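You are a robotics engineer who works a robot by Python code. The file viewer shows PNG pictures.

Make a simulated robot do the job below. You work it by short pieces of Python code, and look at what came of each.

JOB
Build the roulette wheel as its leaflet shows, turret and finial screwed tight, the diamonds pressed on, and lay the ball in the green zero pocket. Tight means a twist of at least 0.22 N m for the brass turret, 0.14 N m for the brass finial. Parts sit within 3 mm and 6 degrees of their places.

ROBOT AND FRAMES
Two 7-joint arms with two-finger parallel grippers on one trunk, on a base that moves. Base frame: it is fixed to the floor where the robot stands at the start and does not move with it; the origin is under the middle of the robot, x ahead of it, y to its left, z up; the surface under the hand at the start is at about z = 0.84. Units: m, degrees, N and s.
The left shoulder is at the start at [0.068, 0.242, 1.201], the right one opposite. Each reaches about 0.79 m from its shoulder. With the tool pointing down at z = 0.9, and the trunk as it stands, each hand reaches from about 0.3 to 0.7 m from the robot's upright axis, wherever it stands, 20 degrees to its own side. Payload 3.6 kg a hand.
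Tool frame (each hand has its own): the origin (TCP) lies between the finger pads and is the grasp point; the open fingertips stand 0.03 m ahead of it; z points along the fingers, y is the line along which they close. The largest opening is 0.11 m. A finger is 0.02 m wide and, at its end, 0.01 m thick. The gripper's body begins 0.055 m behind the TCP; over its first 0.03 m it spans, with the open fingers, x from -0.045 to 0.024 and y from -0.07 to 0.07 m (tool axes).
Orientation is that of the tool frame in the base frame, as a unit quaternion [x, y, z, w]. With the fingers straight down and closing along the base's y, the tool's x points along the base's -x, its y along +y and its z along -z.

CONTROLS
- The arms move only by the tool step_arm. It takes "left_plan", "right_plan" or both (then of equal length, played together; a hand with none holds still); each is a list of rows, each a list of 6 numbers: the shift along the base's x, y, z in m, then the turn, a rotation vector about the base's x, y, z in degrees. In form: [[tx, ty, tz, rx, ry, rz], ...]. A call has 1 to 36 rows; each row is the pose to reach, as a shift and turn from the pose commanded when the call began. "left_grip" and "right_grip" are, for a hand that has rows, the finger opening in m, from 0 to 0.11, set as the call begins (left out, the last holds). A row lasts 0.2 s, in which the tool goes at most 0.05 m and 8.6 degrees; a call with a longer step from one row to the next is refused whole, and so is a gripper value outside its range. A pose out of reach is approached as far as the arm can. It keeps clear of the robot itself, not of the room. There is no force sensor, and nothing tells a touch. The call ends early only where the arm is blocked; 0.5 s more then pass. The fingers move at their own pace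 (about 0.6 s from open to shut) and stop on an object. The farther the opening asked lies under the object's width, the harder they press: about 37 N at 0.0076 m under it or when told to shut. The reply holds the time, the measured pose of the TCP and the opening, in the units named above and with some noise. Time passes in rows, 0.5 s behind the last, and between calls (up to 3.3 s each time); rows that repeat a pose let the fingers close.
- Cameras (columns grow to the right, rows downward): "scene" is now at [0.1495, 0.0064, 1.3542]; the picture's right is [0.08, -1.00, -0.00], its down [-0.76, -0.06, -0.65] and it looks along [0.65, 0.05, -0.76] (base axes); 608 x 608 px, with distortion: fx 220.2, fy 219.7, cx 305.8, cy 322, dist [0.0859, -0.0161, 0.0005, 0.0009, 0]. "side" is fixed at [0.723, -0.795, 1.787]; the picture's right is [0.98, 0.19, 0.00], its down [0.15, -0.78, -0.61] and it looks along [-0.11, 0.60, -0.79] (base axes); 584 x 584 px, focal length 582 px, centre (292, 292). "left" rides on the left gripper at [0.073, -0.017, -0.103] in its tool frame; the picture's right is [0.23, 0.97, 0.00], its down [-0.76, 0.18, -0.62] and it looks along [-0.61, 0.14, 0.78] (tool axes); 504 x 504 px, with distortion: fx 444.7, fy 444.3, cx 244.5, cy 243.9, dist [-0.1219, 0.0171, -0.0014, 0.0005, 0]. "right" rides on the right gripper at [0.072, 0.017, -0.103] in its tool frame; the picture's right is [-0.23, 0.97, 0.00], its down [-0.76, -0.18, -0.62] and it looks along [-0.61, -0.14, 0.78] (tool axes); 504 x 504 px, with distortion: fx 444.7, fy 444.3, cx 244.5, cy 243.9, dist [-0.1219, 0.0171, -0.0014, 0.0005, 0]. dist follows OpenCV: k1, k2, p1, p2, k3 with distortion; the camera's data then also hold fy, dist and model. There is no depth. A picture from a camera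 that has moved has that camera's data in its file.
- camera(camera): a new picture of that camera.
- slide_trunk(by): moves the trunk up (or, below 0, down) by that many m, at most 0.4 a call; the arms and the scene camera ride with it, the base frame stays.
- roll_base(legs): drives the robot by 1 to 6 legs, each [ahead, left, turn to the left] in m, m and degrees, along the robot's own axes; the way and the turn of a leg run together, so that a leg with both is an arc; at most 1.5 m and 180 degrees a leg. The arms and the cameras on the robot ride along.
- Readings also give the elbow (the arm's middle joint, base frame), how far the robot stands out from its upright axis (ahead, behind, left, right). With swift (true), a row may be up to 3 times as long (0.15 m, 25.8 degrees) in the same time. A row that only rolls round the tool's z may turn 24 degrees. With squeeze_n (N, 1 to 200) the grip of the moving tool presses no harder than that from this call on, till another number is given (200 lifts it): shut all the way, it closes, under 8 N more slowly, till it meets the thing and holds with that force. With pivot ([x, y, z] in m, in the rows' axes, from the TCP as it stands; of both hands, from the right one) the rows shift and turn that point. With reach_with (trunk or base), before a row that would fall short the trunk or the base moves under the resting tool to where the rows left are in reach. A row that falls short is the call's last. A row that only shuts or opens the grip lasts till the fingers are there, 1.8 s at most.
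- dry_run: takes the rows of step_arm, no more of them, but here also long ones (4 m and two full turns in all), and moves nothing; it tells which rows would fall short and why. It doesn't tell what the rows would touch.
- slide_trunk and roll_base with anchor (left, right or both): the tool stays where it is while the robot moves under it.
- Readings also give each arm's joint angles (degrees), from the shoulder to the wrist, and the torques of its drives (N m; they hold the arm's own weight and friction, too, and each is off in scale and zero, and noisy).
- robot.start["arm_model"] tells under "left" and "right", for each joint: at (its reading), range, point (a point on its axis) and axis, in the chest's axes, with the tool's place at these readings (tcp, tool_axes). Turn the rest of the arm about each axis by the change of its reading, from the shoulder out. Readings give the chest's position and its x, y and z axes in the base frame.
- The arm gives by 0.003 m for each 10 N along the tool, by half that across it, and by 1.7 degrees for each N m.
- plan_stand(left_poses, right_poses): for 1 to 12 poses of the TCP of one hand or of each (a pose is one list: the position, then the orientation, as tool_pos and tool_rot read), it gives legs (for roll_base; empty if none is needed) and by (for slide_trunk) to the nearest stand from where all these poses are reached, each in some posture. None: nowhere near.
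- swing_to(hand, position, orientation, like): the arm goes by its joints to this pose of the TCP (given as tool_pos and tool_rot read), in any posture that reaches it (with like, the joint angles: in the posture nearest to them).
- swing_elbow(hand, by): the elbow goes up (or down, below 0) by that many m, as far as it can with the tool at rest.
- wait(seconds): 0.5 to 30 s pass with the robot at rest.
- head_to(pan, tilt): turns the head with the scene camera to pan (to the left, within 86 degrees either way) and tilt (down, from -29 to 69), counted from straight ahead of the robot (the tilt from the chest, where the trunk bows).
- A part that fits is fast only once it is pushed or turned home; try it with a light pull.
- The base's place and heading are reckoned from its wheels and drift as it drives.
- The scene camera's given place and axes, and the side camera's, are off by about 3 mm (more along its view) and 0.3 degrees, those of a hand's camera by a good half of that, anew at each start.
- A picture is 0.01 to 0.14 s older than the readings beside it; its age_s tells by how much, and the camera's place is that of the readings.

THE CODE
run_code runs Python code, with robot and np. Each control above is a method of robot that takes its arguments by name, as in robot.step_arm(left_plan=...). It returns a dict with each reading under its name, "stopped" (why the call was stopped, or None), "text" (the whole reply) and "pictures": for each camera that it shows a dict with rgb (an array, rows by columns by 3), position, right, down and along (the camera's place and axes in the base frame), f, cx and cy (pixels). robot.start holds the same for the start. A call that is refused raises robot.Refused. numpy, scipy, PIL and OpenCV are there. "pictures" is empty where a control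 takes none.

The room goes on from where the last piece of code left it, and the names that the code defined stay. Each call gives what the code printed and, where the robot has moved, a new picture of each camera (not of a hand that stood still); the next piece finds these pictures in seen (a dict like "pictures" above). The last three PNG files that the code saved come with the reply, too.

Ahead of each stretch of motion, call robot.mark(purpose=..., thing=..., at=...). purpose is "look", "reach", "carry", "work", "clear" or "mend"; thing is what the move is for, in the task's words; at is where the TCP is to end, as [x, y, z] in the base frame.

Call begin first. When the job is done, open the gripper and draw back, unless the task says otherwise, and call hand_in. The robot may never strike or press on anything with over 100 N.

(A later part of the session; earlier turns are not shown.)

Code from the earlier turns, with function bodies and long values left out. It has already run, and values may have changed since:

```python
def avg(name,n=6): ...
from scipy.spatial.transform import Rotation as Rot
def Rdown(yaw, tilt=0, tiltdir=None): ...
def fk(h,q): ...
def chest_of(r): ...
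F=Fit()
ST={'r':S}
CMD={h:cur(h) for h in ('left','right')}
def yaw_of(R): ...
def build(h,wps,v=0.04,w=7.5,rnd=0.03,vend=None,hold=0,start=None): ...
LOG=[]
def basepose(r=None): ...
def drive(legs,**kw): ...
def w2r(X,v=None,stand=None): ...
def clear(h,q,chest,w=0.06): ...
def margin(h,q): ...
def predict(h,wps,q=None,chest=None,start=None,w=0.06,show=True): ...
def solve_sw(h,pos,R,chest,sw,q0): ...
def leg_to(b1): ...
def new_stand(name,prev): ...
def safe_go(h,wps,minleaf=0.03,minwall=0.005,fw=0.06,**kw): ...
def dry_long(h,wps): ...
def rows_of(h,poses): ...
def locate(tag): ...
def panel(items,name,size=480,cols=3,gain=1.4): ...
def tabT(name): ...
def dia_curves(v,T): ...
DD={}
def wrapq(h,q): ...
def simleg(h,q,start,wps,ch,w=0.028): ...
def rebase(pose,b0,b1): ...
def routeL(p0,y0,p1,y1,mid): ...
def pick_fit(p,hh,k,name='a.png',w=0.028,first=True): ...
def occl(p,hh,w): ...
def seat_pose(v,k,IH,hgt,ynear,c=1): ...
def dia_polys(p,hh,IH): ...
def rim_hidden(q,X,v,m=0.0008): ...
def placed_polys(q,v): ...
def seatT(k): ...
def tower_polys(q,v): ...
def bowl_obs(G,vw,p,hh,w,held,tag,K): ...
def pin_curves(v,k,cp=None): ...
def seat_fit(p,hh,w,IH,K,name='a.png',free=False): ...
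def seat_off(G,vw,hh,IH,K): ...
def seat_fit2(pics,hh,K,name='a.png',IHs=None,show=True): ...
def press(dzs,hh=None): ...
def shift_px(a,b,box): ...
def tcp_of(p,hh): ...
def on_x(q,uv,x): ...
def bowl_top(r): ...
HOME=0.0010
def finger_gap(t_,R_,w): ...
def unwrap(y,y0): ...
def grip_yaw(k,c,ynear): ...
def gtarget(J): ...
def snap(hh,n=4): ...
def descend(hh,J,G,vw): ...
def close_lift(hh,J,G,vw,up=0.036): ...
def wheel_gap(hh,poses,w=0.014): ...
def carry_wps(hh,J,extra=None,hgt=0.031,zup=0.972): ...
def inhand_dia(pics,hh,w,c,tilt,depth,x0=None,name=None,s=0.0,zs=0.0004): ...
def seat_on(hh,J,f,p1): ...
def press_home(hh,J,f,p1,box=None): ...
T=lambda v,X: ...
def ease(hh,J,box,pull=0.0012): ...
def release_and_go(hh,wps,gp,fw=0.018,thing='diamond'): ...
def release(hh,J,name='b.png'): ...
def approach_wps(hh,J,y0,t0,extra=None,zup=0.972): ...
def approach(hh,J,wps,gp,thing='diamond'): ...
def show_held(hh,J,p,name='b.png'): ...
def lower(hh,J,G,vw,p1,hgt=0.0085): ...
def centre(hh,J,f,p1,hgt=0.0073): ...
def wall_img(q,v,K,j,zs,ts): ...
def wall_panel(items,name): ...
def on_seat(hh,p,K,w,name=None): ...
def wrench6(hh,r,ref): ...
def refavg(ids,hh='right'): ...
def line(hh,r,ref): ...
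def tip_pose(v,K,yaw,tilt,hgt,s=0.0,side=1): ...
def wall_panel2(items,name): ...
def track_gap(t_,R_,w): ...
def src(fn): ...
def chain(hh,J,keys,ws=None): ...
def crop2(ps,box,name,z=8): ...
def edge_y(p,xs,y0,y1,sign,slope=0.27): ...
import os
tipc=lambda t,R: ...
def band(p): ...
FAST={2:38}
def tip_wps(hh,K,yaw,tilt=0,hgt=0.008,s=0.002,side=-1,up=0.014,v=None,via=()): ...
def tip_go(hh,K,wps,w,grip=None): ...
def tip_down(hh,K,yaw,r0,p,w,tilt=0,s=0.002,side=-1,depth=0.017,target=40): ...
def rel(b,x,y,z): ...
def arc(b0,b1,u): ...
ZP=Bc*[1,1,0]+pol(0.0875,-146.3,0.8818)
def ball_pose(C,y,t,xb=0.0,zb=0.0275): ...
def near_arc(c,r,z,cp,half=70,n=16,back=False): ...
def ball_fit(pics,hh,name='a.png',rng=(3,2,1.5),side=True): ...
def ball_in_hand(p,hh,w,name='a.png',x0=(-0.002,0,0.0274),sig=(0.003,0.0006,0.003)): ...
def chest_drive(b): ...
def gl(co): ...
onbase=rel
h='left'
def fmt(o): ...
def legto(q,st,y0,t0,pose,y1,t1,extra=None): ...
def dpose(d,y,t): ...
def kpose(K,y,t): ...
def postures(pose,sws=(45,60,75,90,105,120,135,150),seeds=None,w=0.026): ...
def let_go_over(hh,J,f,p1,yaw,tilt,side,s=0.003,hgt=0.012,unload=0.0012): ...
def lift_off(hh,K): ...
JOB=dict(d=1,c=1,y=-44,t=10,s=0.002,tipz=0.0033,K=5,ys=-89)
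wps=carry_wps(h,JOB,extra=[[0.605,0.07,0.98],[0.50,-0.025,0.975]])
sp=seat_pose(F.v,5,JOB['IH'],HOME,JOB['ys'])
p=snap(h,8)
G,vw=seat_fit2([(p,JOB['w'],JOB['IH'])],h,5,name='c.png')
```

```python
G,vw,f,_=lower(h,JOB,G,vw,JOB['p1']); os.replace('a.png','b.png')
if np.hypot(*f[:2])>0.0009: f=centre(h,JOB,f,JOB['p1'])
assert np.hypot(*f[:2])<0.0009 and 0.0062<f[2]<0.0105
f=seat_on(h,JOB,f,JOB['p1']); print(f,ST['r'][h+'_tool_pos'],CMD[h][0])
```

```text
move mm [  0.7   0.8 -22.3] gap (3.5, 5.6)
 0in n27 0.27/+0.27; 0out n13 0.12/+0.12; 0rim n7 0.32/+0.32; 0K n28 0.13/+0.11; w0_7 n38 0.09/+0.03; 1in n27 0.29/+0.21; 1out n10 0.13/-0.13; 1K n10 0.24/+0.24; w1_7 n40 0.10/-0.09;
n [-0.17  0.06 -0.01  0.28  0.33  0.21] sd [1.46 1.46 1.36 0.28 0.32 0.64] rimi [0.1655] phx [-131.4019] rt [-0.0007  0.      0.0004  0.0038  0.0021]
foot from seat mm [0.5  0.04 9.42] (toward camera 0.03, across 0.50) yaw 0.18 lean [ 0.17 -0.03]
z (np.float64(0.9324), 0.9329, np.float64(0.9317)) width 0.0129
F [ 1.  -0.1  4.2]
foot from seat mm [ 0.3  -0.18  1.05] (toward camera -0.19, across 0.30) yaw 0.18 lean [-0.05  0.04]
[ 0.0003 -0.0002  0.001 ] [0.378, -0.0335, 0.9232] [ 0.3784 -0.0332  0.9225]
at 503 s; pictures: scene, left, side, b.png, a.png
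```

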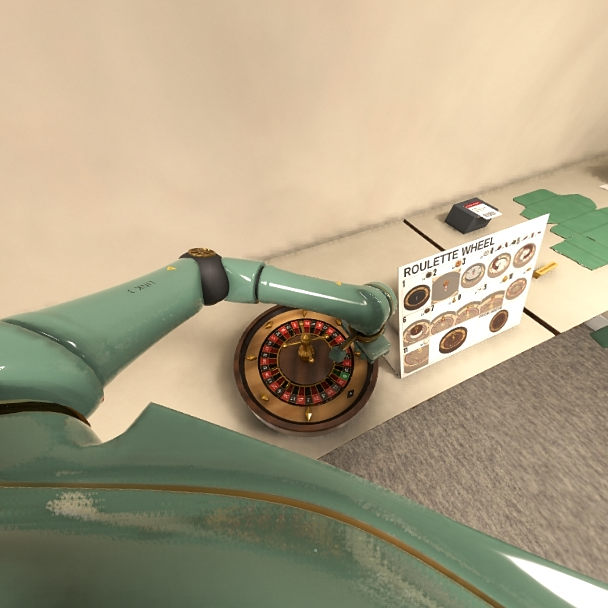

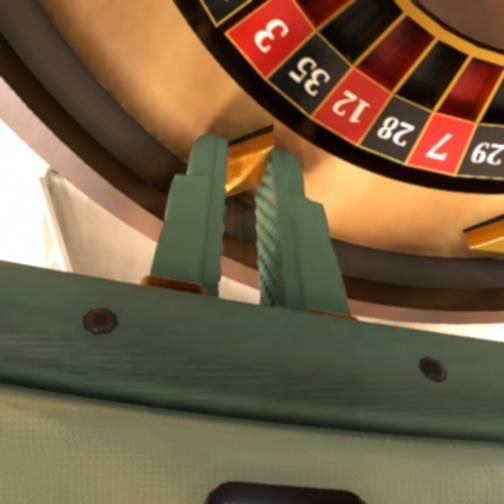

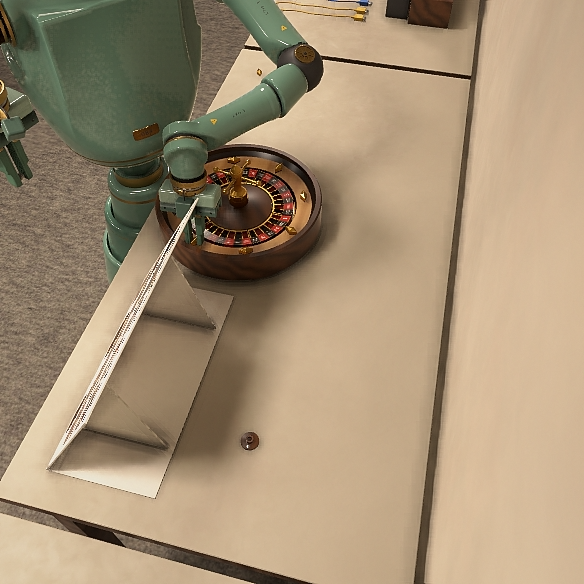

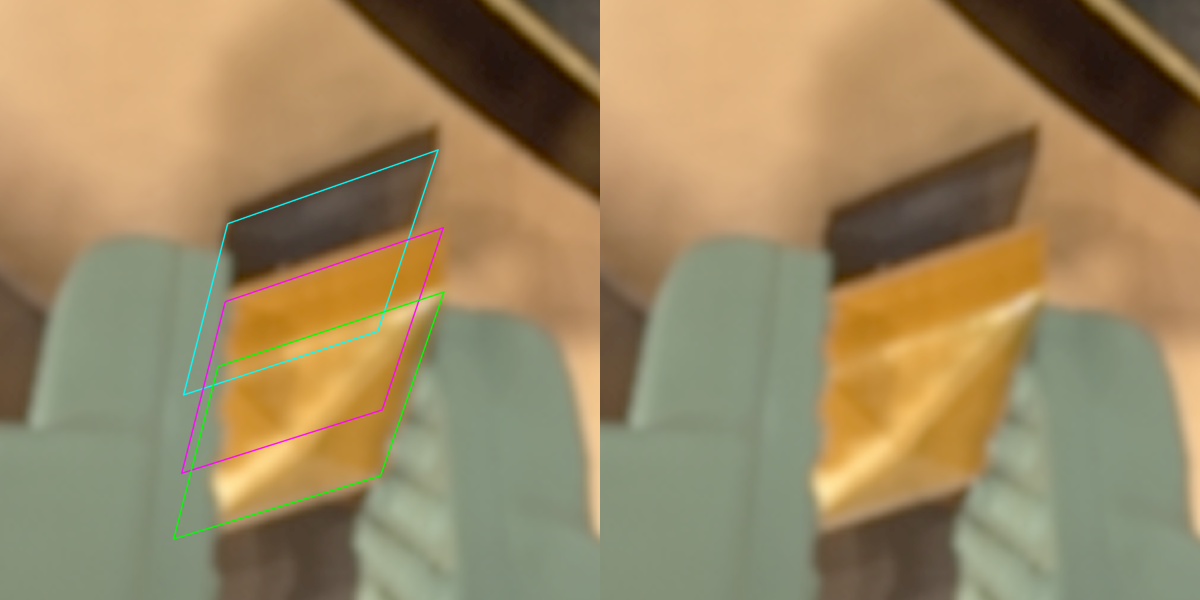

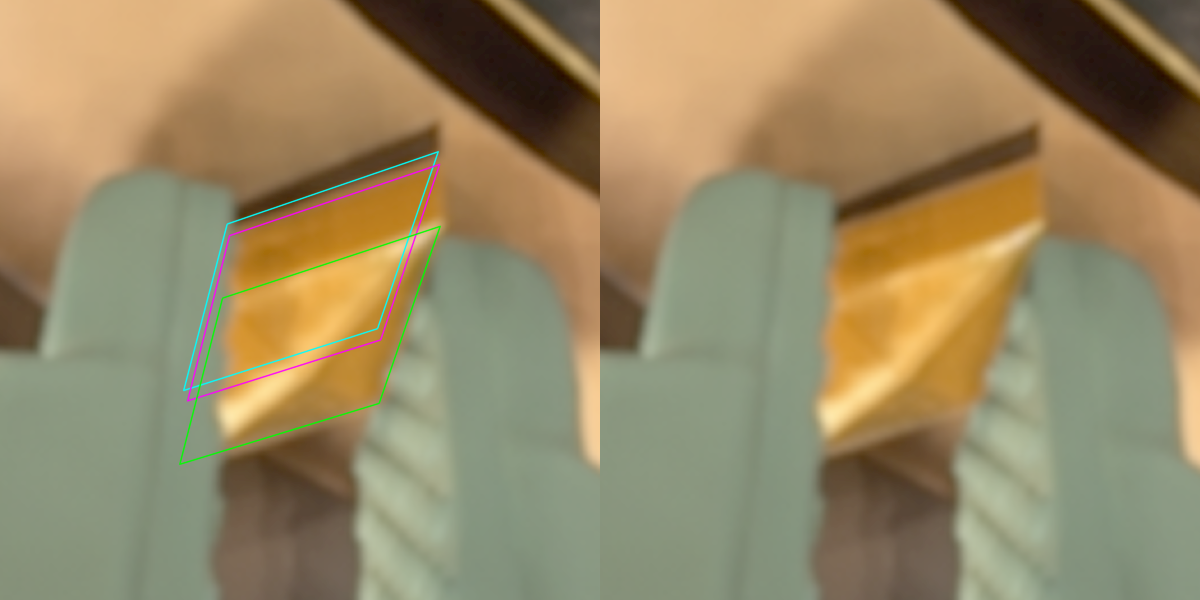

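```python
tp=tip_pose(F.v,5,-89,8,0,s=0.003,side=-1); tp=(w2r(tp[0]),tp[1]); print(wheel_gap(h,[tp],0.0)); predict(h,[(tp[0]+[0,0,0.012],tp[1]),tp],w=0.0175)
r0,p=let_go_over(h,JOB,f,JOB['p1'],-89,8,-1,unload=0.0015)
```

```text
gap to turret 0.029, to rim 0.008
   [ 0.381 -0.036  0.944] q [ 75.  11. -91.  95.  94. -97.  72.] err 0.000 marg 34 j2 sw 98 leaf 0.051 hand wall 0.300 low 0.16
   [ 0.381 -0.036  0.932] q [ 73.  11. -91.  94.  92. -96.  71.] err 0.000 marg 34 j2 sw 99 leaf 0.050 hand wall 0.303 low 0.15
at 504 s; pictures: scene, left, side, b.png
```

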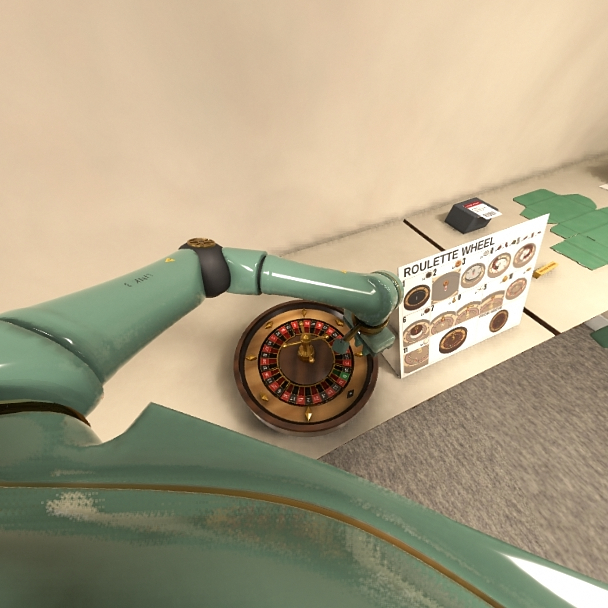

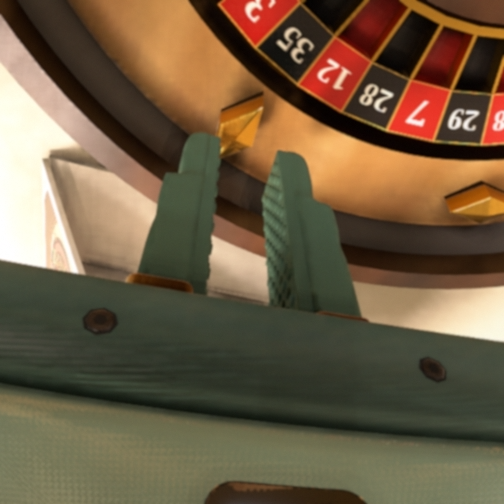

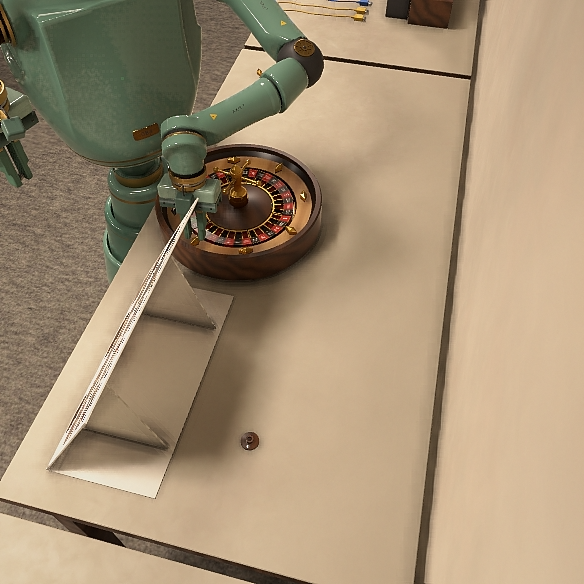

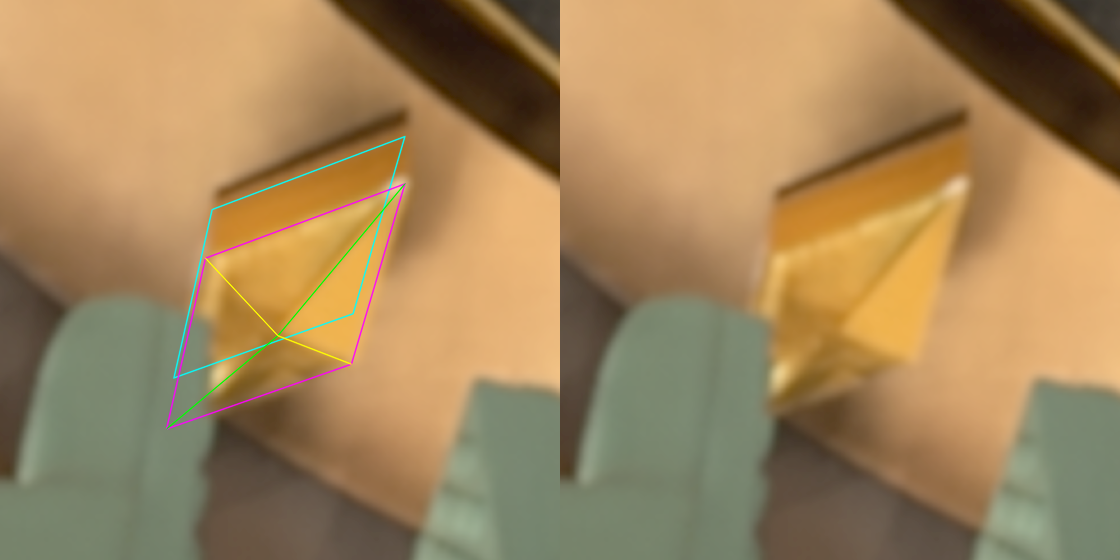

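```python
r=tip_down(h,5,-89,r0,p,0.0175,tilt=8,s=0.003,side=-1,depth=0.0175); print(FAST, r['right_gripper_width'])
print(r[h+'_joint angles'],r['chest position'],r['chest axes'])
```

```text
to contact mm [ -1.1   0.4 -10.3]
F [ 2.1  6.3 41.1] 0.0 None
seat in tool mm [ 4.15 -2.17 41.12] tips over seat 11.61
{2: 38, 1: 38.9, 0: 42.5, 7: 42.2, 6: 38.8, 5: 41.1} 0.0115
[73.1, 11.2, -91.3, 94.3, 91.5, -95.5, 70.7] [0.1327, 0.2634, 1.2675] [[0.6919, -0.7172, -0.0829], [0.7196, 0.6944, -0.0008], [0.0581, -0.0591, 0.9966]]
at 506 s; pictures: scene, right, left, side, a.png
```

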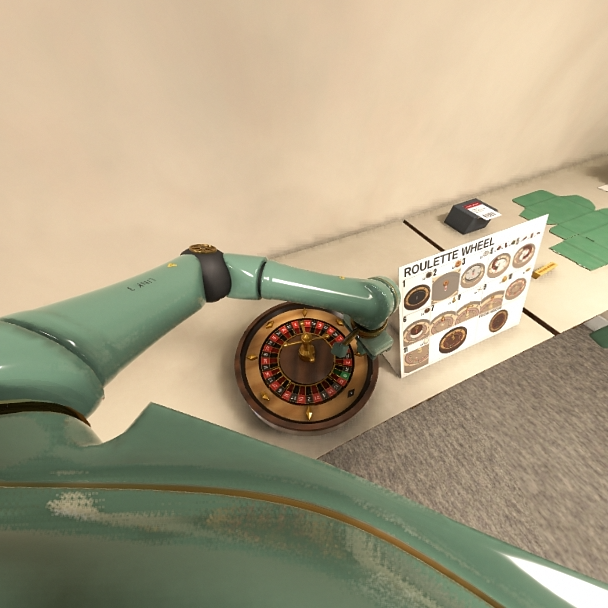

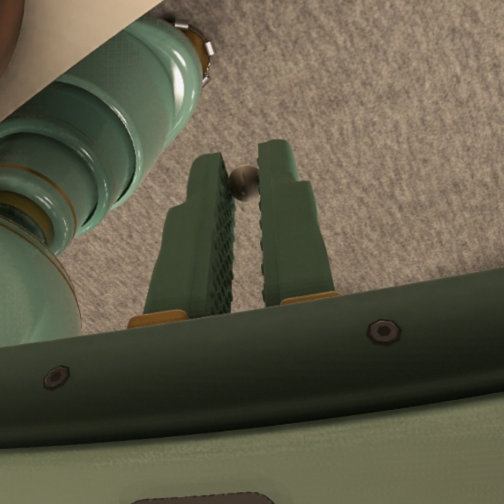

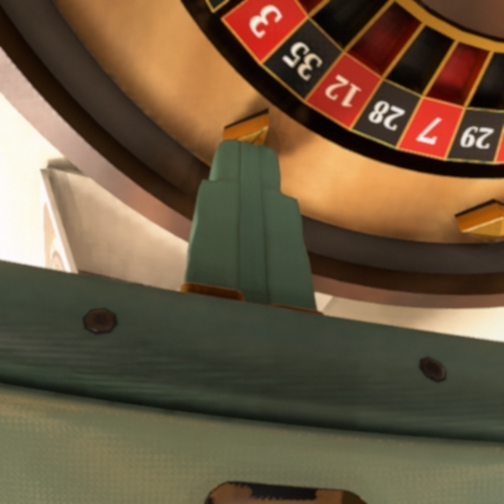

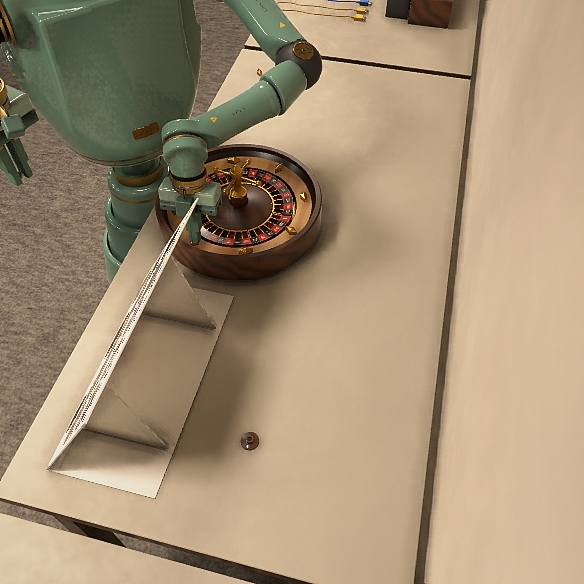

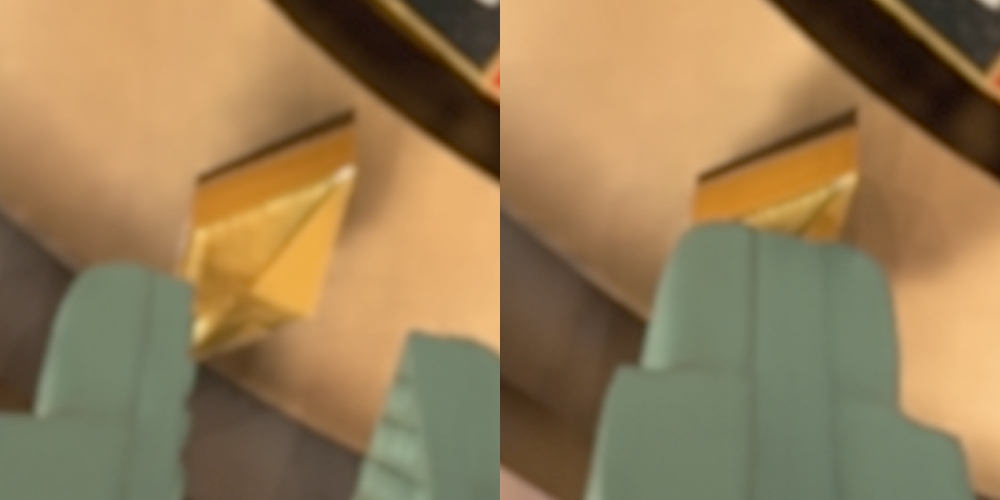

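```python
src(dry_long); ch=chest_of(ST['r']); qn=np.array(ST['r'][h+'_joint angles'])
def dry(hh,poses):
    t=robot.dry_run(**{hh+'_plan':rows_of(hh,poses)})['text']; return t
up=(np.r_[CMD[h][0][:2],0.975],CMD[h][1])
for y,t in ((-89,8),(-89,0),(-60,0),(-89,-8),(-120,-8),(-140,0),(-140,8),(-160,8)):
    tp=tip_pose(F.v,3,y,t,0,s=0.003*np.sign(t),side=1); tp=(w2r(tp[0]),tp[1]); ps=[up,(np.array([0.315,0.04,0.975]),Rdown((y-89)/2,t,y)),(tp[0]+[0,0,0.03],tp[1]),tp,(tp[0]-[0,0,0.018],tp[1])]
    print('k3',y,t,wheel_gap(h,[tp],0.0),fmt(simleg(h,qn,CMD[h],ps,ch,w=0.002)),'\n    ',dry(h,ps)[:330])
for y,t in ((-97.4,20),(-44.25,-20)):
    kp=kpose(4,y,t); ps=[up,(kp[0]+[0,0,0.05],kp[1]),kp]; print('k4',y,t,fmt(simleg(h,qn,CMD[h],ps,ch,w=0.002)),'\n    ',dry(h,ps)[:330])
```

```text
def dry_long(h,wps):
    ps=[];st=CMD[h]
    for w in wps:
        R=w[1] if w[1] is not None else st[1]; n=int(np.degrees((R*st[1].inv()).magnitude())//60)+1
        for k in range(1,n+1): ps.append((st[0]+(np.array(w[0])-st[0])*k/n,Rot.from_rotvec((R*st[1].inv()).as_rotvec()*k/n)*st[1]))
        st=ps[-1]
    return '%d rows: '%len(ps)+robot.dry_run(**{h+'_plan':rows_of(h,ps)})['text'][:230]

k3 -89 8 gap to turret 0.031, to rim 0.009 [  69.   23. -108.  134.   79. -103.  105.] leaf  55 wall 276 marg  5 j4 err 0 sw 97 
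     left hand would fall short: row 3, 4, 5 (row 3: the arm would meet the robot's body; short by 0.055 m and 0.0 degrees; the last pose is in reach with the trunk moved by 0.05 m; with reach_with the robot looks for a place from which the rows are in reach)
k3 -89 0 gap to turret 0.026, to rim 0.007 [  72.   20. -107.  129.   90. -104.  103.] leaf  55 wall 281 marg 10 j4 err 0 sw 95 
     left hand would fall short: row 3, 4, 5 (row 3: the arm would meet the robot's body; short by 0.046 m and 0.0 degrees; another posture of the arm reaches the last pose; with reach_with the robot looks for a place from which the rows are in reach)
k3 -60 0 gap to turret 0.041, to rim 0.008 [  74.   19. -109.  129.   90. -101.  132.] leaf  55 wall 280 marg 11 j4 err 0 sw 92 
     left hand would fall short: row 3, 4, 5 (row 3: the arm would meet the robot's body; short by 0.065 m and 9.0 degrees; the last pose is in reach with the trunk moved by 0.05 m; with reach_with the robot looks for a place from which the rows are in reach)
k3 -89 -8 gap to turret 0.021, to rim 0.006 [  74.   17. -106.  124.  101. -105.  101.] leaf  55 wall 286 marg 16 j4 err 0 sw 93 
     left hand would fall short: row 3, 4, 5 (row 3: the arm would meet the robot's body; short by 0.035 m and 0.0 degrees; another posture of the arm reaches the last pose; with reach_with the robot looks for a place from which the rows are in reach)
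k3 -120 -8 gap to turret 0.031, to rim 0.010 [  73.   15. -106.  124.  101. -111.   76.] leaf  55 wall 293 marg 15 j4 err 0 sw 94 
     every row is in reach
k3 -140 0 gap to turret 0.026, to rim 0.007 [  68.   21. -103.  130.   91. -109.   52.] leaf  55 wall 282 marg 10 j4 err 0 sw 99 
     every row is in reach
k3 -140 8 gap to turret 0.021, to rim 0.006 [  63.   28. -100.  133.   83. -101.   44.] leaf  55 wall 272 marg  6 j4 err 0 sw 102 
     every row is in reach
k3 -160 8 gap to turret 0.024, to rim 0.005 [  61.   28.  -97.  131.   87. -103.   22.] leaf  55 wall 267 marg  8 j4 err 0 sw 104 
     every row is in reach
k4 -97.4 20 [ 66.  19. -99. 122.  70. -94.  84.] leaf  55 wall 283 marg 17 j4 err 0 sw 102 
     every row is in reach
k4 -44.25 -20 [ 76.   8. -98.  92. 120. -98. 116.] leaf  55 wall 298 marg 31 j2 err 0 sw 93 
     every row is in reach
at 506 s; pictures: scene, side
```

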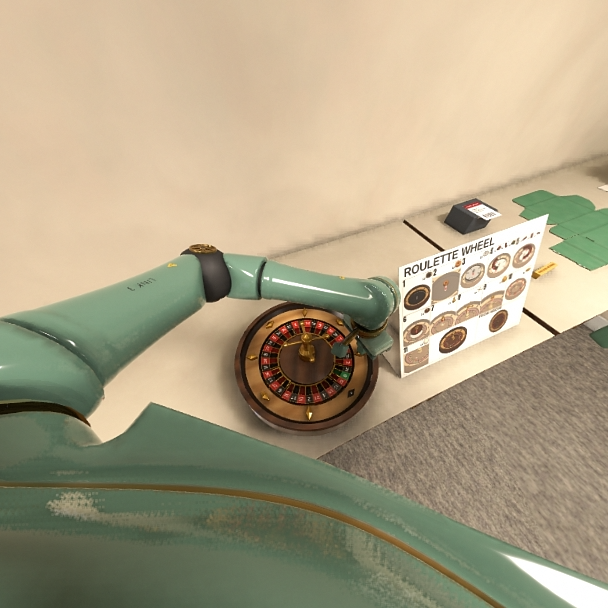

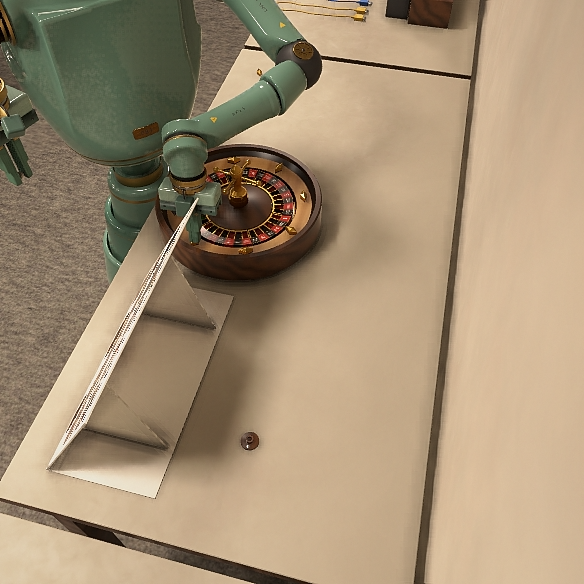

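```python
tp3=tip_pose(F.v,3,-140,0,0,s=0.002,side=1); tp3=(w2r(tp3[0]),tp3[1]); pre=[up,(np.array([0.315,0.04,0.975]),Rdown(-115,4,-115)),(tp3[0]+[0,0,0.03],tp3[1]),tp3,(tp3[0]+[0,0,0.04],tp3[1])]
o3=simleg(h,qn,CMD[h],pre,ch,w=0.002); q3=o3[0]; g2=dpose(2,-95.4,20); hov2=(g2[0]+[0,0.008,0.024],g2[1])
for nm,via in (('near',[(0.40,0.22,0.99,-135,0),(0.53,0.40,0.98,-120,0),(0.50,0.62,0.96,-105,10)]),('far',[(0.42,0.22,0.99,-135,0),(0.60,0.42,0.98,-120,0),(0.52,0.70,0.96,-105,10)]),('low',[(0.40,0.23,0.98,-135,0),(0.50,0.40,0.92,-120,0),(0.47,0.60,0.91,-105,10)]),('high',[(0.42,0.22,1.05,-135,0),(0.60,0.42,1.1,-120,0),(0.52,0.70,1.05,-105,10)])):
    ps=[(np.array(x[:3]),Rdown(x[3],x[4],x[3])) for x in via]+[(hov2[0]+[0.01,0,0.03],g2[1]),hov2,g2]
    print(nm,fmt(simleg(h,q3,pre[-1],ps,ch,w=0.026)),'\n    ',dry(h,pre+ps)[:400])
for sw in (110,120,130):
    for dz in (0.03,0.07):
        qd,e=solve_sw(h,hov2[0]+[0,0,dz],g2[1],ch,sw,[-46,-11,84,109,111,-129,-81])[:2]; print('sw',sw,dz,qd.round(0),margin(h,qd),e)
qd=solve_sw(h,hov2[0]+[0,0,0.04],g2[1],ch,120,[-46,-11,84,109,111,-129,-81])[0]
def swing_show(hh,q0,q1,ch,n=9):
    for t in np.linspace(0,1,n):
        q=np.array(q0)+(np.array(q1)-np.array(q0))*t; p_,Rr,P_,A_=fk(hh,q); X_=ch[0]+ch[1]@p_; Rw=Rot.from_matrix(ch[1]@Rr)
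        print('  ',X_.round(3),'z',Rw.apply([0,0,1]).round(2),'elbow',(ch[0]+ch[1]@P_[3]).round(2),wheel_gap(hh,[(X_,Rw)]),'leaf %.2f'%clear(hh,q,ch,0.03)[0])
swing_show(h,q3,qd,ch)
```

```text
near [  76.  147. -147.  110.  137.  -31. -129.] leaf 230 wall 234 marg  0 j2 err 65 sw 30 
     left hand would fall short: row 5, 6, 7, 8, 9, 10, 11 (row 5: the arm would meet the robot's body; short by 0.01 m and 0.0 degrees; another posture of the arm reaches the last pose; with reach_with the robot looks for a place from which the rows are in reach)
far [  76.  147. -147.  110.  138.  -31. -129.] leaf 226 wall 233 marg  0 j2 err 36 sw 30 
     left hand would fall short: row 5, 6, 7, 8, 9, 10, 11 (row 5: the arm would meet the robot's body; short by 0.01 m and 0.0 degrees; another posture of the arm reaches the last pose; with reach_with the robot looks for a place from which the rows are in reach)
low [  21.   95. -147.  110.   65.   59.  -74.] leaf 233 wall 237 marg  0 j3 err 53 sw -47 
     left hand would fall short: row 5, 6, 7, 8, 9, 10, 11 (row 5: the arm would meet the robot's body; short by 0.01 m and 0.0 degrees; another posture of the arm reaches the last pose; with reach_with the robot looks for a place from which the rows are in reach)
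high [  75.  147. -147.  110.  138.  -31. -129.] leaf 225 wall 225 marg  0 j2 err 109 sw 30 
     left hand would fall short: row 5, 6, 7, 8, 9, 10, 11 (row 5: the arm would meet the robot's body; short by 0.01 m and 0.0 degrees; another posture of the arm reaches the last pose; with reach_with the robot looks for a place from which the rows are in reach)
sw 110 0.03 [ -58.  -10.   81.  115.  121. -125.  -77.] (np.float64(8.024787570247604), np.int64(1)) 6.307241670344943e-07
sw 110 0.07 [ -61.   -9.   86.  119.  130. -131.  -70.] (np.float64(4.9787028390720565), np.int64(1)) 3.357421370694018e-06
sw 120 0.03 [ -50.  -10.   89.  115.  126. -140.  -69.] (np.float64(12.777790672775458), np.int64(2)) 8.854337094186264e-05
sw 120 0.07 [ -53.   -9.   93.  119.  138. -148.  -59.] (np.float64(13.369864630761171), np.int64(1)) 5.3703726892453446e-06
sw 130 0.03 [ -42.  -10.   96.  115.  136. -160.  -56.] (np.float64(4.413724453787722), np.int64(6)) 1.1870437678856302e-05
sw 130 0.07 [ -45.   -9.   99.  118.  166. -184.  -28.] (np.float64(-19.617925184047635), np.int64(6)) 0.006302884309313232
   [0.308 0.153 0.972] z [-0. -0. -1.] elbow [0.58 0.26 1.17] gap to turret 0.056, to rim 0.025 leaf 0.21
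   [0.252 0.103 1.027] z [-0.32 -0.13 -0.94] elbow [0.54 0.27 1.1 ] gap to turret 0.111, to rim 0.077 leaf 0.19
   [0.256 0.064 1.08 ] z [-0.56 -0.28 -0.78] elbow [0.5  0.29 1.04] gap to turret 0.105, to rim 0.134 leaf 0.17
   [0.316 0.046 1.095] z [-0.67 -0.45 -0.59] elbow [0.45 0.33 0.99] gap to turret 0.070, to rim 0.153 leaf 0.14
   [0.4   0.071 1.056] z [-0.64 -0.63 -0.45] elbow [0.39 0.38 0.96] gap to turret 0.039, to rim 0.118 leaf 0.14
   [0.467 0.158 0.975] z [-0.49 -0.76 -0.42] elbow [0.32 0.44 0.95] gap to turret 0.000, to rim 0.016 leaf 0.25
   [0.484 0.309 0.894] z [-0.29 -0.79 -0.54] elbow [0.25 0.49 0.97] gap to turret 0.130, to rim 0.006 leaf 0.42
   [0.44  0.501 0.868] z [-0.12 -0.65 -0.75] elbow [0.18 0.55 1.02] gap to turret 0.321, to rim 0.197 leaf 0.50
   [0.352 0.687 0.935] z [-0.03 -0.34 -0.94] elbow [0.12 0.58 1.09] gap to turret 0.519, to rim 0.396 leaf 0.50
at 506 s; pictures: scene, side
```

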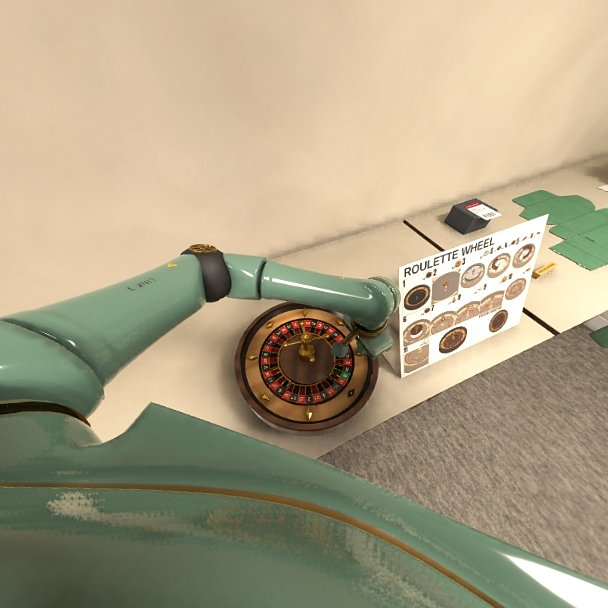

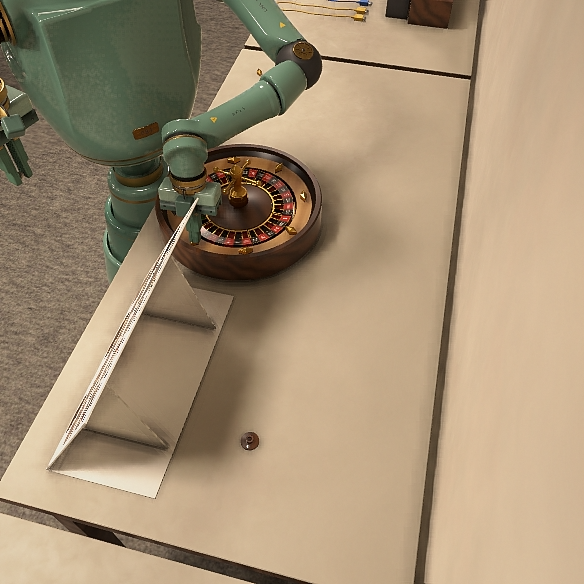

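```python
c0,C0=chest_of(LOG[-3]); b0=np.array(basepose()); print(b0,c0)
def to_now(b,pose):
    """pose in the room as seen from stand b -> the same pose relative to the body as it stands now"""
    Rz=Rot.from_euler('z',b0[2]-b[2],degrees=True); return np.r_[b0[:2],0]+Rz.apply(pose[0]-np.r_[b[:2],0]),Rz*pose[1]
qR=np.array(ST['r']['right_joint angles'])
def best_post(hh,pose,chh,seed,sws,w=0.02):
    out=None
    for sw in sws:
        q,e=solve_sw(hh,pose[0],pose[1],chh,sw,seed)[:2]; q=wrapq(hh,q)
        if e<0.002:
            m=margin(hh,q)[0]; cl=clear(hh,q,chh,w)
            if out is None or m>out[0]: out=(m,cl[0],sw,q)
    return out
ball_end=ball_pose(w2r(ZP)+[0,0,0.007],-146,-12)
for b in [(0.11,0.28,-25),(0.11,0.28,-10),(0.11,0.28,5),(0.07,0.28,-20),(0.07,0.28,-5),(0.04,0.28,-10),(0.11,0.36,-25),(0.11,0.36,-10),(0.07,0.36,-25),(0.11,0.42,-35),(0.07,0.42,-35),(0.07,0.22,0),(0.07,0.22,15)]:
    b=np.array(b,float); chh=chest_drive(b); s_=''
    for nm,hh,pose,seed,sws in (('d2-','left',dpose(2,-95.4,20),[70,120,-110,110,110,-60,-60],(60,75,90)),('k4-','left',kpose(4,-97.4,20),qn,(75,90,105)),('d2+','left',dpose(2,-42.2,-20),[70,120,-110,110,90,-80,0],(60,75,90)),('k4+','left',kpose(4,-44.25,-20),qn,(75,90,105)),('ball','right',ball_end,[59,18,-86,108,-156,97,-21],(-75,-90,-105))):
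        o=best_post(hh,pose,chh,seed,sws); s_+=' | %s '%nm+('--' if o is None else 'm%3.0f leaf%4.0f'%(o[0],o[1]*1e3))
    print(b,s_)
```

```text
[  0.1107   0.2817 -45.9   ] [0.1338 0.2609 1.2664]
[  0.11   0.28 -25.  ]  | d2- m 10 leaf 573 | k4- m 24 leaf 145 | d2+ m  3 leaf 573 | k4+ m  7 leaf  72 | ball m 17 leaf  72
[  0.11   0.28 -10.  ]  | d2- m 15 leaf 620 | k4- m 12 leaf 145 | d2+ m -3 leaf 620 | k4+ m-12 leaf  72 | ball m  6 leaf  72
[0.11 0.28 5.  ]  | d2- m -3 leaf 657 | k4- m -0 leaf 145 | d2+ m 25 leaf 657 | k4+ m-36 leaf  72 | ball m -4 leaf  72
[  0.07   0.28 -20.  ]  | d2- m 13 leaf 602 | k4- m 24 leaf 145 | d2+ m 18 leaf 602 | k4+ m  2 leaf  72 | ball m 21 leaf  72
[ 0.07  0.28 -5.  ]  | d2- m 31 leaf 648 | k4- m 10 leaf 145 | d2+ m 25 leaf 648 | k4+ m-20 leaf  72 | ball m  9 leaf  72
[  0.04   0.28 -10.  ]  | d2- m 29 leaf 646 | k4- m 16 leaf 145 | d2+ m 27 leaf 646 | k4+ m-14 leaf  72 | ball m 18 leaf  72
[  0.11   0.36 -25.  ]  | d2- m  3 leaf 648 | k4- m 12 leaf 145 | d2+ m-25 leaf 648 | k4+ m-18 leaf  72 | ball m 21 leaf  72
[  0.11   0.36 -10.  ]  | d2- m  9 leaf 693 | k4- m -2 leaf 145 | d2+ m 12 leaf 682 | k4+ -- | ball m  9 leaf  72
[  0.07   0.36 -25.  ]  | d2- m  6 leaf 659 | k4- m 15 leaf 145 | d2+ m 11 leaf 659 | k4+ -- | ball m 29 leaf  72
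[  0.11   0.42 -35.  ]  | d2- m -4 leaf 671 | k4- m 13 leaf 145 | d2+ m-15 leaf 671 | k4+ -- | ball m 34 leaf  72
[  0.07   0.42 -35.  ]  | d2- m -0 leaf 679 | k4- m 16 leaf 145 | d2+ m-22 leaf 679 | k4+ -- | ball m 35 leaf  72
[0.07 0.22 0.  ]  | d2- m-22 leaf 609 | k4- m 16 leaf 145 | d2+ m 33 leaf 609 | k4+ m -8 leaf  72 | ball m  6 leaf  64
[ 0.07  0.22 15.  ]  | d2- m 43 leaf 644 | k4- m  4 leaf 145 | d2+ m 46 leaf 644 | k4+ m-27 leaf  72 | ball m -7 leaf  49
at 506 s; pictures: none, as the robot has not moved
```

```python
def k_tip(K,y,t,hgt=0.0,side=1): tp=tip_pose(F.v,K,y,t,hgt,s=0.003 if t else 0.002,side=side); return w2r(tp[0]),tp[1]
def W(x,y,z,yaw,t): return np.array([x,y,z]),Rdown(yaw,t,yaw)
for b in ([0.05,0.28,-12],[0.06,0.28,-16],[0.05,0.26,-14]):
    b=np.array(b,float); chh=chest_drive(b); g2=dpose(2,-95.4,20); hi=(g2[0]+[0,0.01,0.07],g2[1]); Pn=to_now(b,hi)
    A=[up,W(0.50,-0.025,0.98,-100,10),W(0.605,0.07,0.985,-110,12),Pn]; oA=simleg(h,qn,CMD[h],A,ch,w=0.026); print(b,'P',Pn[0].round(3),fmt(oA))
    k4=kpose(4,-97.4,20); k3=k_tip(3,-120,0)
    B1=[g2]; B2=[hi,W(0.47,0.56,0.96,-96,20),W(0.46,0.34,0.985,-97,20),W(0.33,0.18,0.985,-97,20),(k4[0]+[0,0.005,0.05],k4[1]),k4]
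    kp=k_tip(4,-97.4,8); B3=[(k4[0]+[0,0,0.02],k4[1]),kp,(kp[0]-[0,0,0.018],kp[1]),(kp[0]+[0,0,0.015],kp[1]),(k3[0]+[0,0,0.015],k3[1]),(k3[0]-[0,0,0.018],k3[1]),(k3[0]+[0,0,0.05],k3[1]),W(0.45,0.42,1.02,-100,0)]
    q=oA[0]; st=hi
    for nm,Bx in (('pick',B1),('carry',B2),('press',B3[:6]),('away',B3[6:])):
        o=simleg(h,q,st,Bx,chh,w=0.02); q=o[0]; st=Bx[-1]; print('   ',nm,fmt(o))
    print('   ',dry(h,A+[to_now(b,x) for x in B1+B2+B3])[:300])
    Hb=(onbase(b,0.38,-0.28,1.19),Rot.from_euler('z',b[2]-b0[2],degrees=True)*CMD['right'][1]); e=ball_end
    Rr=[W(0.35,0.0,1.08,-155,-8),(e[0]+[-0.01,-0.006,0.06],e[1]),e]; o=simleg('right',qR,Hb,Rr,chh,w=0.014)
    print('    right',Hb[0].round(3),o[0].round(0),'leaf %.3f'%o[1],o[3],'drive leaf %.3f'%min(clear('right',qR,chest_drive(arc(b0,b,u)),0.012)[0] for u in np.linspace(0,1,9)))
```

```text
[  0.05   0.28 -12.  ] P [0.589 0.452 0.941] [ 47. 110. -87. 119. 122. -49. -77.] leaf  55 wall 225 marg 20 j4 err 0 sw 56
    pick [ 45. 100. -94. 113. 115. -38. -79.] leaf 636 wall 512 marg 27 j4 err 0 sw 51
    carry [ 60.  -5. -89.  94.  78. -91.  39.] leaf 145 wall 385 marg 18 j2 err 0 sw 115
    press [  66.    0.  -95.  102.   97. -112.   32.] leaf 140 wall 440 marg  9 j2 err 0 sw 106
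    away [  76.   55.  -79.  128.  115. -113.   20.] leaf 212 wall 402 marg 15 j4 err 0 sw 96
    every row is in reach
    right [ 0.363 -0.073  1.19 ] [  49.   51.  -73.  126. -157.   95.   -4.] leaf 0.072 (np.float64(6.684921167802713), np.int64(5)) drive leaf 0.083
[  0.06   0.28 -16.  ] P [0.568 0.49  0.941] [ 49. 116. -95. 122. 124. -44. -83.] leaf  55 wall 228 marg 16 j4 err 0 sw 50
    pick [  48.  105. -103.  115.  117.  -32.  -85.] leaf 619 wall 512 marg 25 j4 err 0 sw 44
    carry [ 58.  -2. -87.  98.  77. -94.  44.] leaf 145 wall 385 marg 14 j4 err 0 sw 117
    press [  64.    3.  -94.  107.   96. -115.   38.] leaf 140 wall 419 marg 12 j2 err 0 sw 108
    away [  72.   62.  -76.  134.  115. -113.   24.] leaf 212 wall 391 marg  9 j4 err 0 sw 97
    every row is in reach
    right [ 0.348 -0.094  1.19 ] [  51.   47.  -74.  125. -158.   97.   -6.] leaf 0.072 (np.float64(6.174994557373225), np.int64(5)) drive leaf 0.091
[  0.05   0.26 -14.  ] P [0.594 0.486 0.941] [ 49. 113. -92. 117. 128. -49. -85.] leaf  55 wall 226 marg 20 j4 err 0 sw 53
    pick [  48.  102. -100.  110.  122.  -37.  -88.] leaf 611 wall 512 marg 30 j4 err 0 sw 47
    carry [ 58.   0. -88. 100.  78. -94.  42.] leaf 145 wall 385 marg 14 j4 err 0 sw 116
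    press [  65.    5.  -95.  108.   96. -113.   35.] leaf 140 wall 427 marg 14 j2 err 0 sw 106
    away [  73.   62.  -77.  131.  115. -112.   18.] leaf 212 wall 402 marg 11 j4 err 0 sw 96
    every row is in reach
    right [ 0.351 -0.104  1.19 ] [  52.   45.  -75.  124. -159.   98.   -3.] leaf 0.072 (np.float64(4.5706373898619574), np.int64(5)) drive leaf 0.088
at 506 s; pictures: scene, side
```

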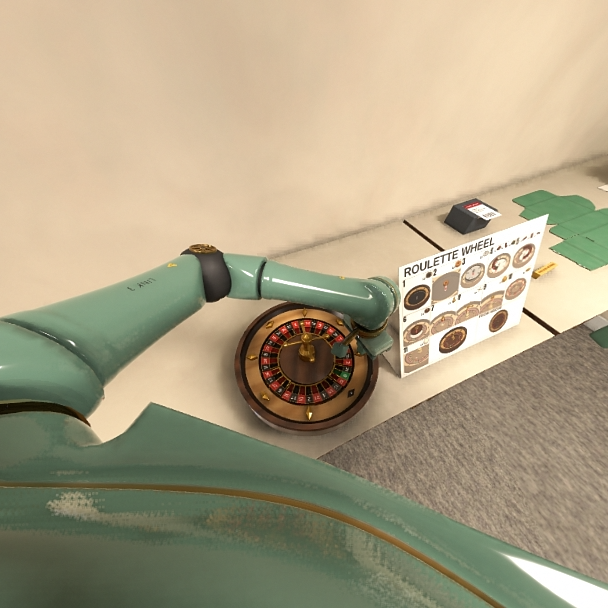

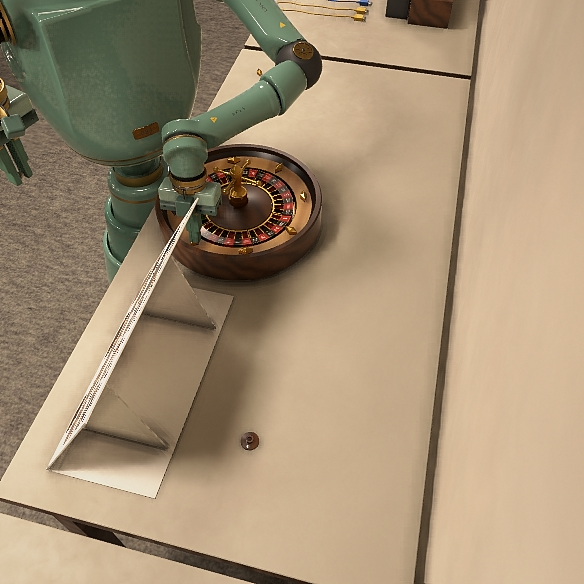

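```python
bM=np.array([0.055,0.275,-14.]); JOB5=JOB; JOB=dict(d=2,c=-1,y=-95,t=20,s=0.0007,tipz=0.0049,K=4,ys=-97)
g2=dpose(2,-95.4,20); hi=(g2[0]+[0,0.012,0.075],g2[1]); Pn=to_now(bM,hi)
r=lift_off(h,5); JOB5['lift']=avg(h,4)
p0_,R0_=CMD[h]
wps=[(p0_+[0.02,0.002,0.022],Rdown(-91,8,-91),0.02),W(0.50,-0.022,0.98,-100,10),W(0.60,0.075,0.985,-110,12),Pn+(0.035,)]
print(wheel_gap(h,build(h,wps,v=0.015),0.026))
robot.mark(purpose='reach',thing='diamond',at=[float(x) for x in g2[0]])
r=safe_go(h,wps,fw=0.026,v=0.042,grip=0.026)
c0,C0=chest_of(r); b0=np.array(basepose())
for yl,tl in ((-146,-12),(-146,-9),(-156,-10),(-136,-10)):
    e=ball_pose(w2r(ZP)+[0,0,0.007],yl,tl); Rr=[W(0.35,0.0,1.08,-155,-8),(e[0]+[-0.01,-0.006,0.06],e[1]),e]; print(yl,tl,dry('right',[to_now(bM,x) for x in Rr])[:250])
```

```text
gap to turret 0.040, to rim 0.018
model: leaf 0.055 wall 0.232 low 0.151 margin 18 j4 [ 52. 114. -93. 120. 125. -49. -82.]
left pos [0.5822 0.476  0.9468] yaw -127.3 z-axis [-0.206 -0.269 -0.941] w 0.0258 err mm [-0.3 -1.5  0.4] 
   q [51.5, 113.5, -93.5, 119.8, 123.8, -48.5, -81.1] tau [0.53, 8.1, 5.03, 0.04, 0.09, 0.02, 0.01] elbow [0.4861, 0.6739, 1.3341]
t 511.9 base [0.1107, 0.2817, -45.9] chest [0.1338, 0.2602, 1.2709] stopped: None
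-146 -12 every row is in reach
-146 -9 every row is in reach
-156 -10 every row is in reach
-136 -10 every row is in reach
at 512 s; pictures: scene, left, side
```

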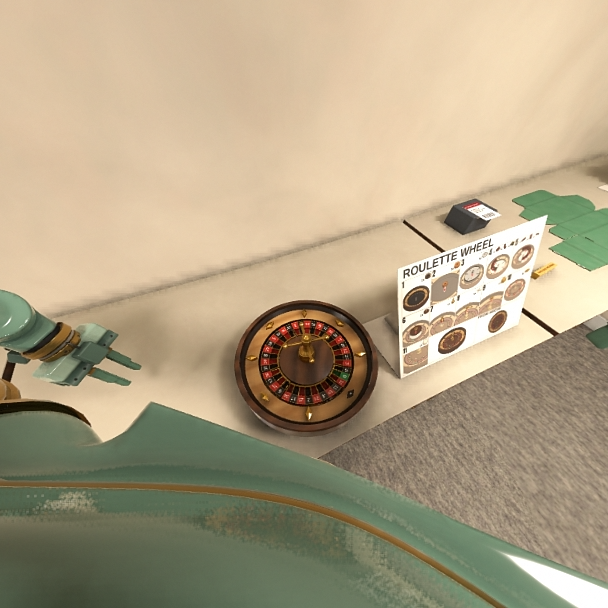

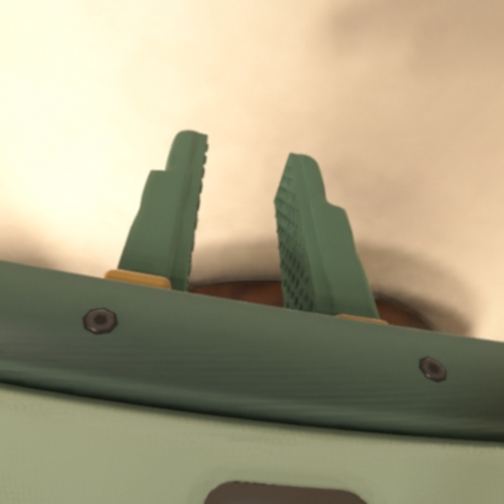

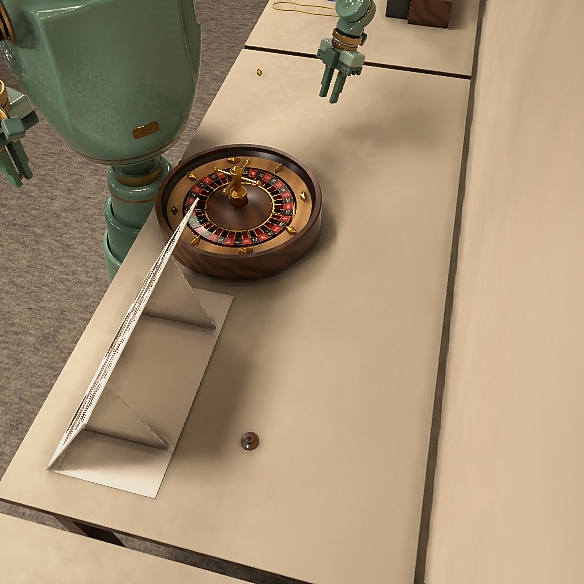

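```python
leg=leg_to(bM); print(leg)
r=drive([leg]); new_stand('M','L'); SCM=locate('SCM')
p=avg(h,6); G,vw=pick_fit(p,h,2,w=0.026)
```

```text
[-0.04550239676172707, -0.03405128778257563, 31.900000000000002]
left pos [0.3537 0.6882 0.9455] yaw -95.7 z-axis [-0.034 -0.339 -0.94 ] w 0.0258 err mm [0. 0. 0.] 
   q [51.5, 113.5, -93.6, 119.8, 123.8, -48.3, -81.2] tau [0.94, 8.76, 4.96, -0.26, 0.17, 0.03, -0.02] elbow [0.1693, 0.8075, 1.3371]
right pos [ 0.3536 -0.0924  1.1892] yaw -169.2 z-axis [-0.002 -0.    -1.   ] w 0.0115 err mm [0. 0. 0.] 
   q [93.3, 61.5, -66.1, 120.1, -134.0, 141.8, -20.1] tau [10.04, 1.44, 6.66, -0.66, -0.09, -0.2, 0.0] elbow [0.1444, -0.2666, 1.2778]
t 514.1 base [0.058, 0.2768, -14.5] chest [0.0848, 0.2692, 1.2713] stopped: None
d_M [-0.0016  0.0003 -0.0022] +- [0.002  0.0035 0.009 ]
 SCMin n88 0.11/+0.08; SCMout n90 0.13/-0.05; SCMrim n80 0.11/+0.06; SCMmk n1 0.09/-0.09;
 d n41 0.16/+0.09;
diamond 2 [  0.349    0.668  112.4596] +- [0.0001 0.0002 1.0885] moved [-1.2 -0.5  1.3]
at 514 s; pictures: scene, right, left, side, a.png
```

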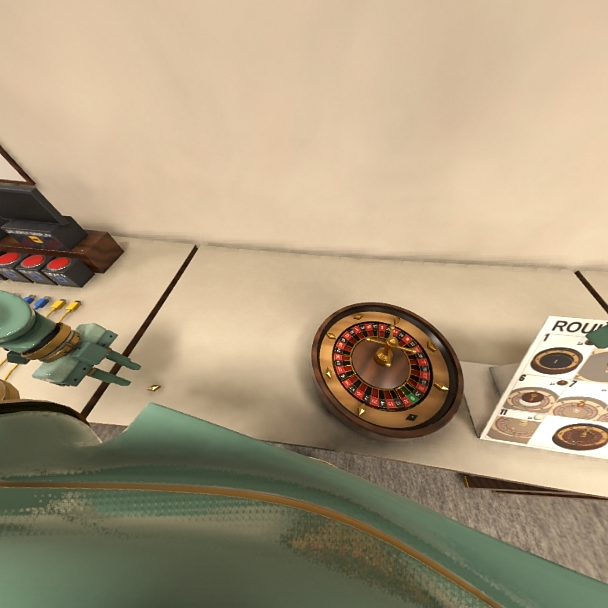

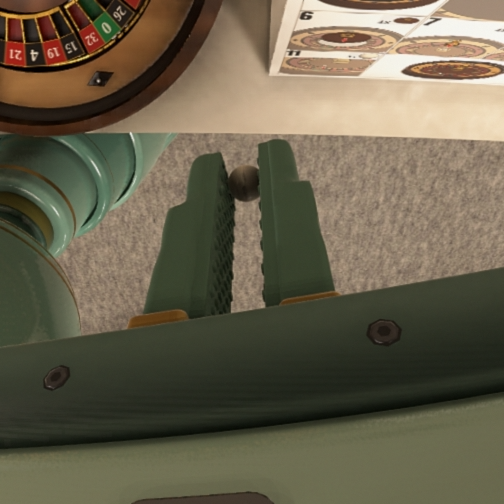

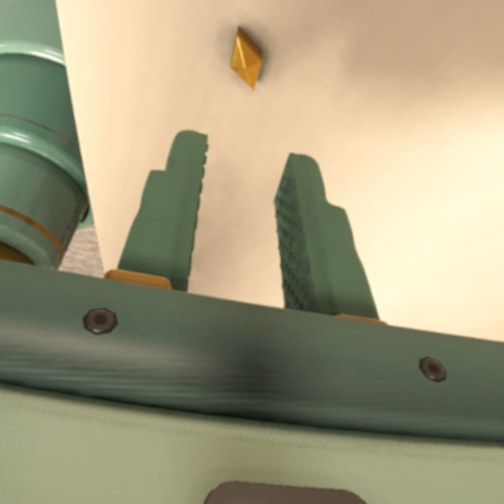

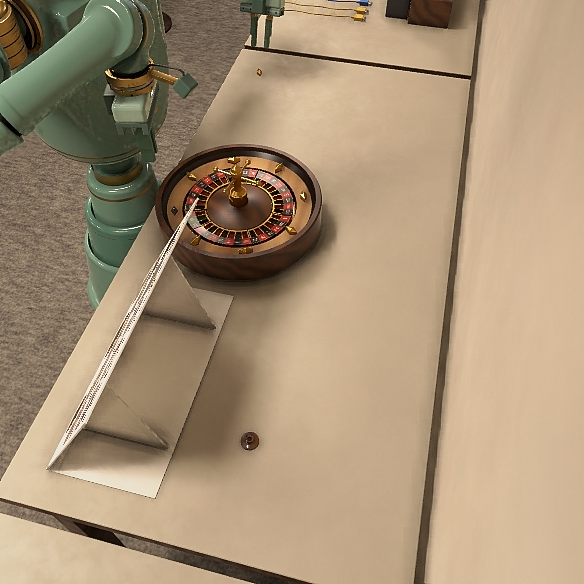

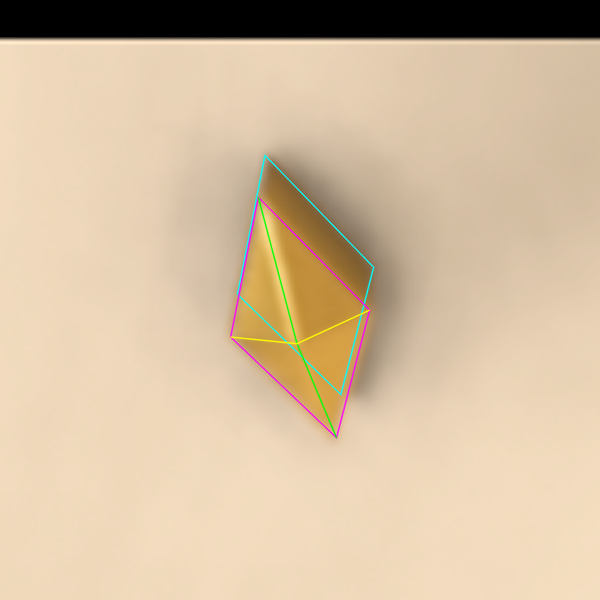

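```python
robot.mark(purpose='reach',thing='diamond',at=[float(x) for x in w2r(gtarget(JOB)[0])])
G,vw,p=descend(h,JOB,G,vw)
q=vw(G.v); panel([(q,dia_curves(G.v,tabT('p')),np.r_[DD[2][:2],0.843],0.03)],'a.png',size=600)
```

```text
d n49 0.22/+0.21;
diamond 2 [  0.3491   0.6681 111.0599] +- [0.0001 0.0002 0.7523] moved [ 0.1  0.1 -1.4]
diamond foot in tool mm [ 2.2  -0.11 34.54] tip corners over table [1.68 8.35] yaw -94.1
z (np.float64(0.8716), 0.8734, np.float64(0.8724))
at 516 s; pictures: scene, left, side, a.png
```

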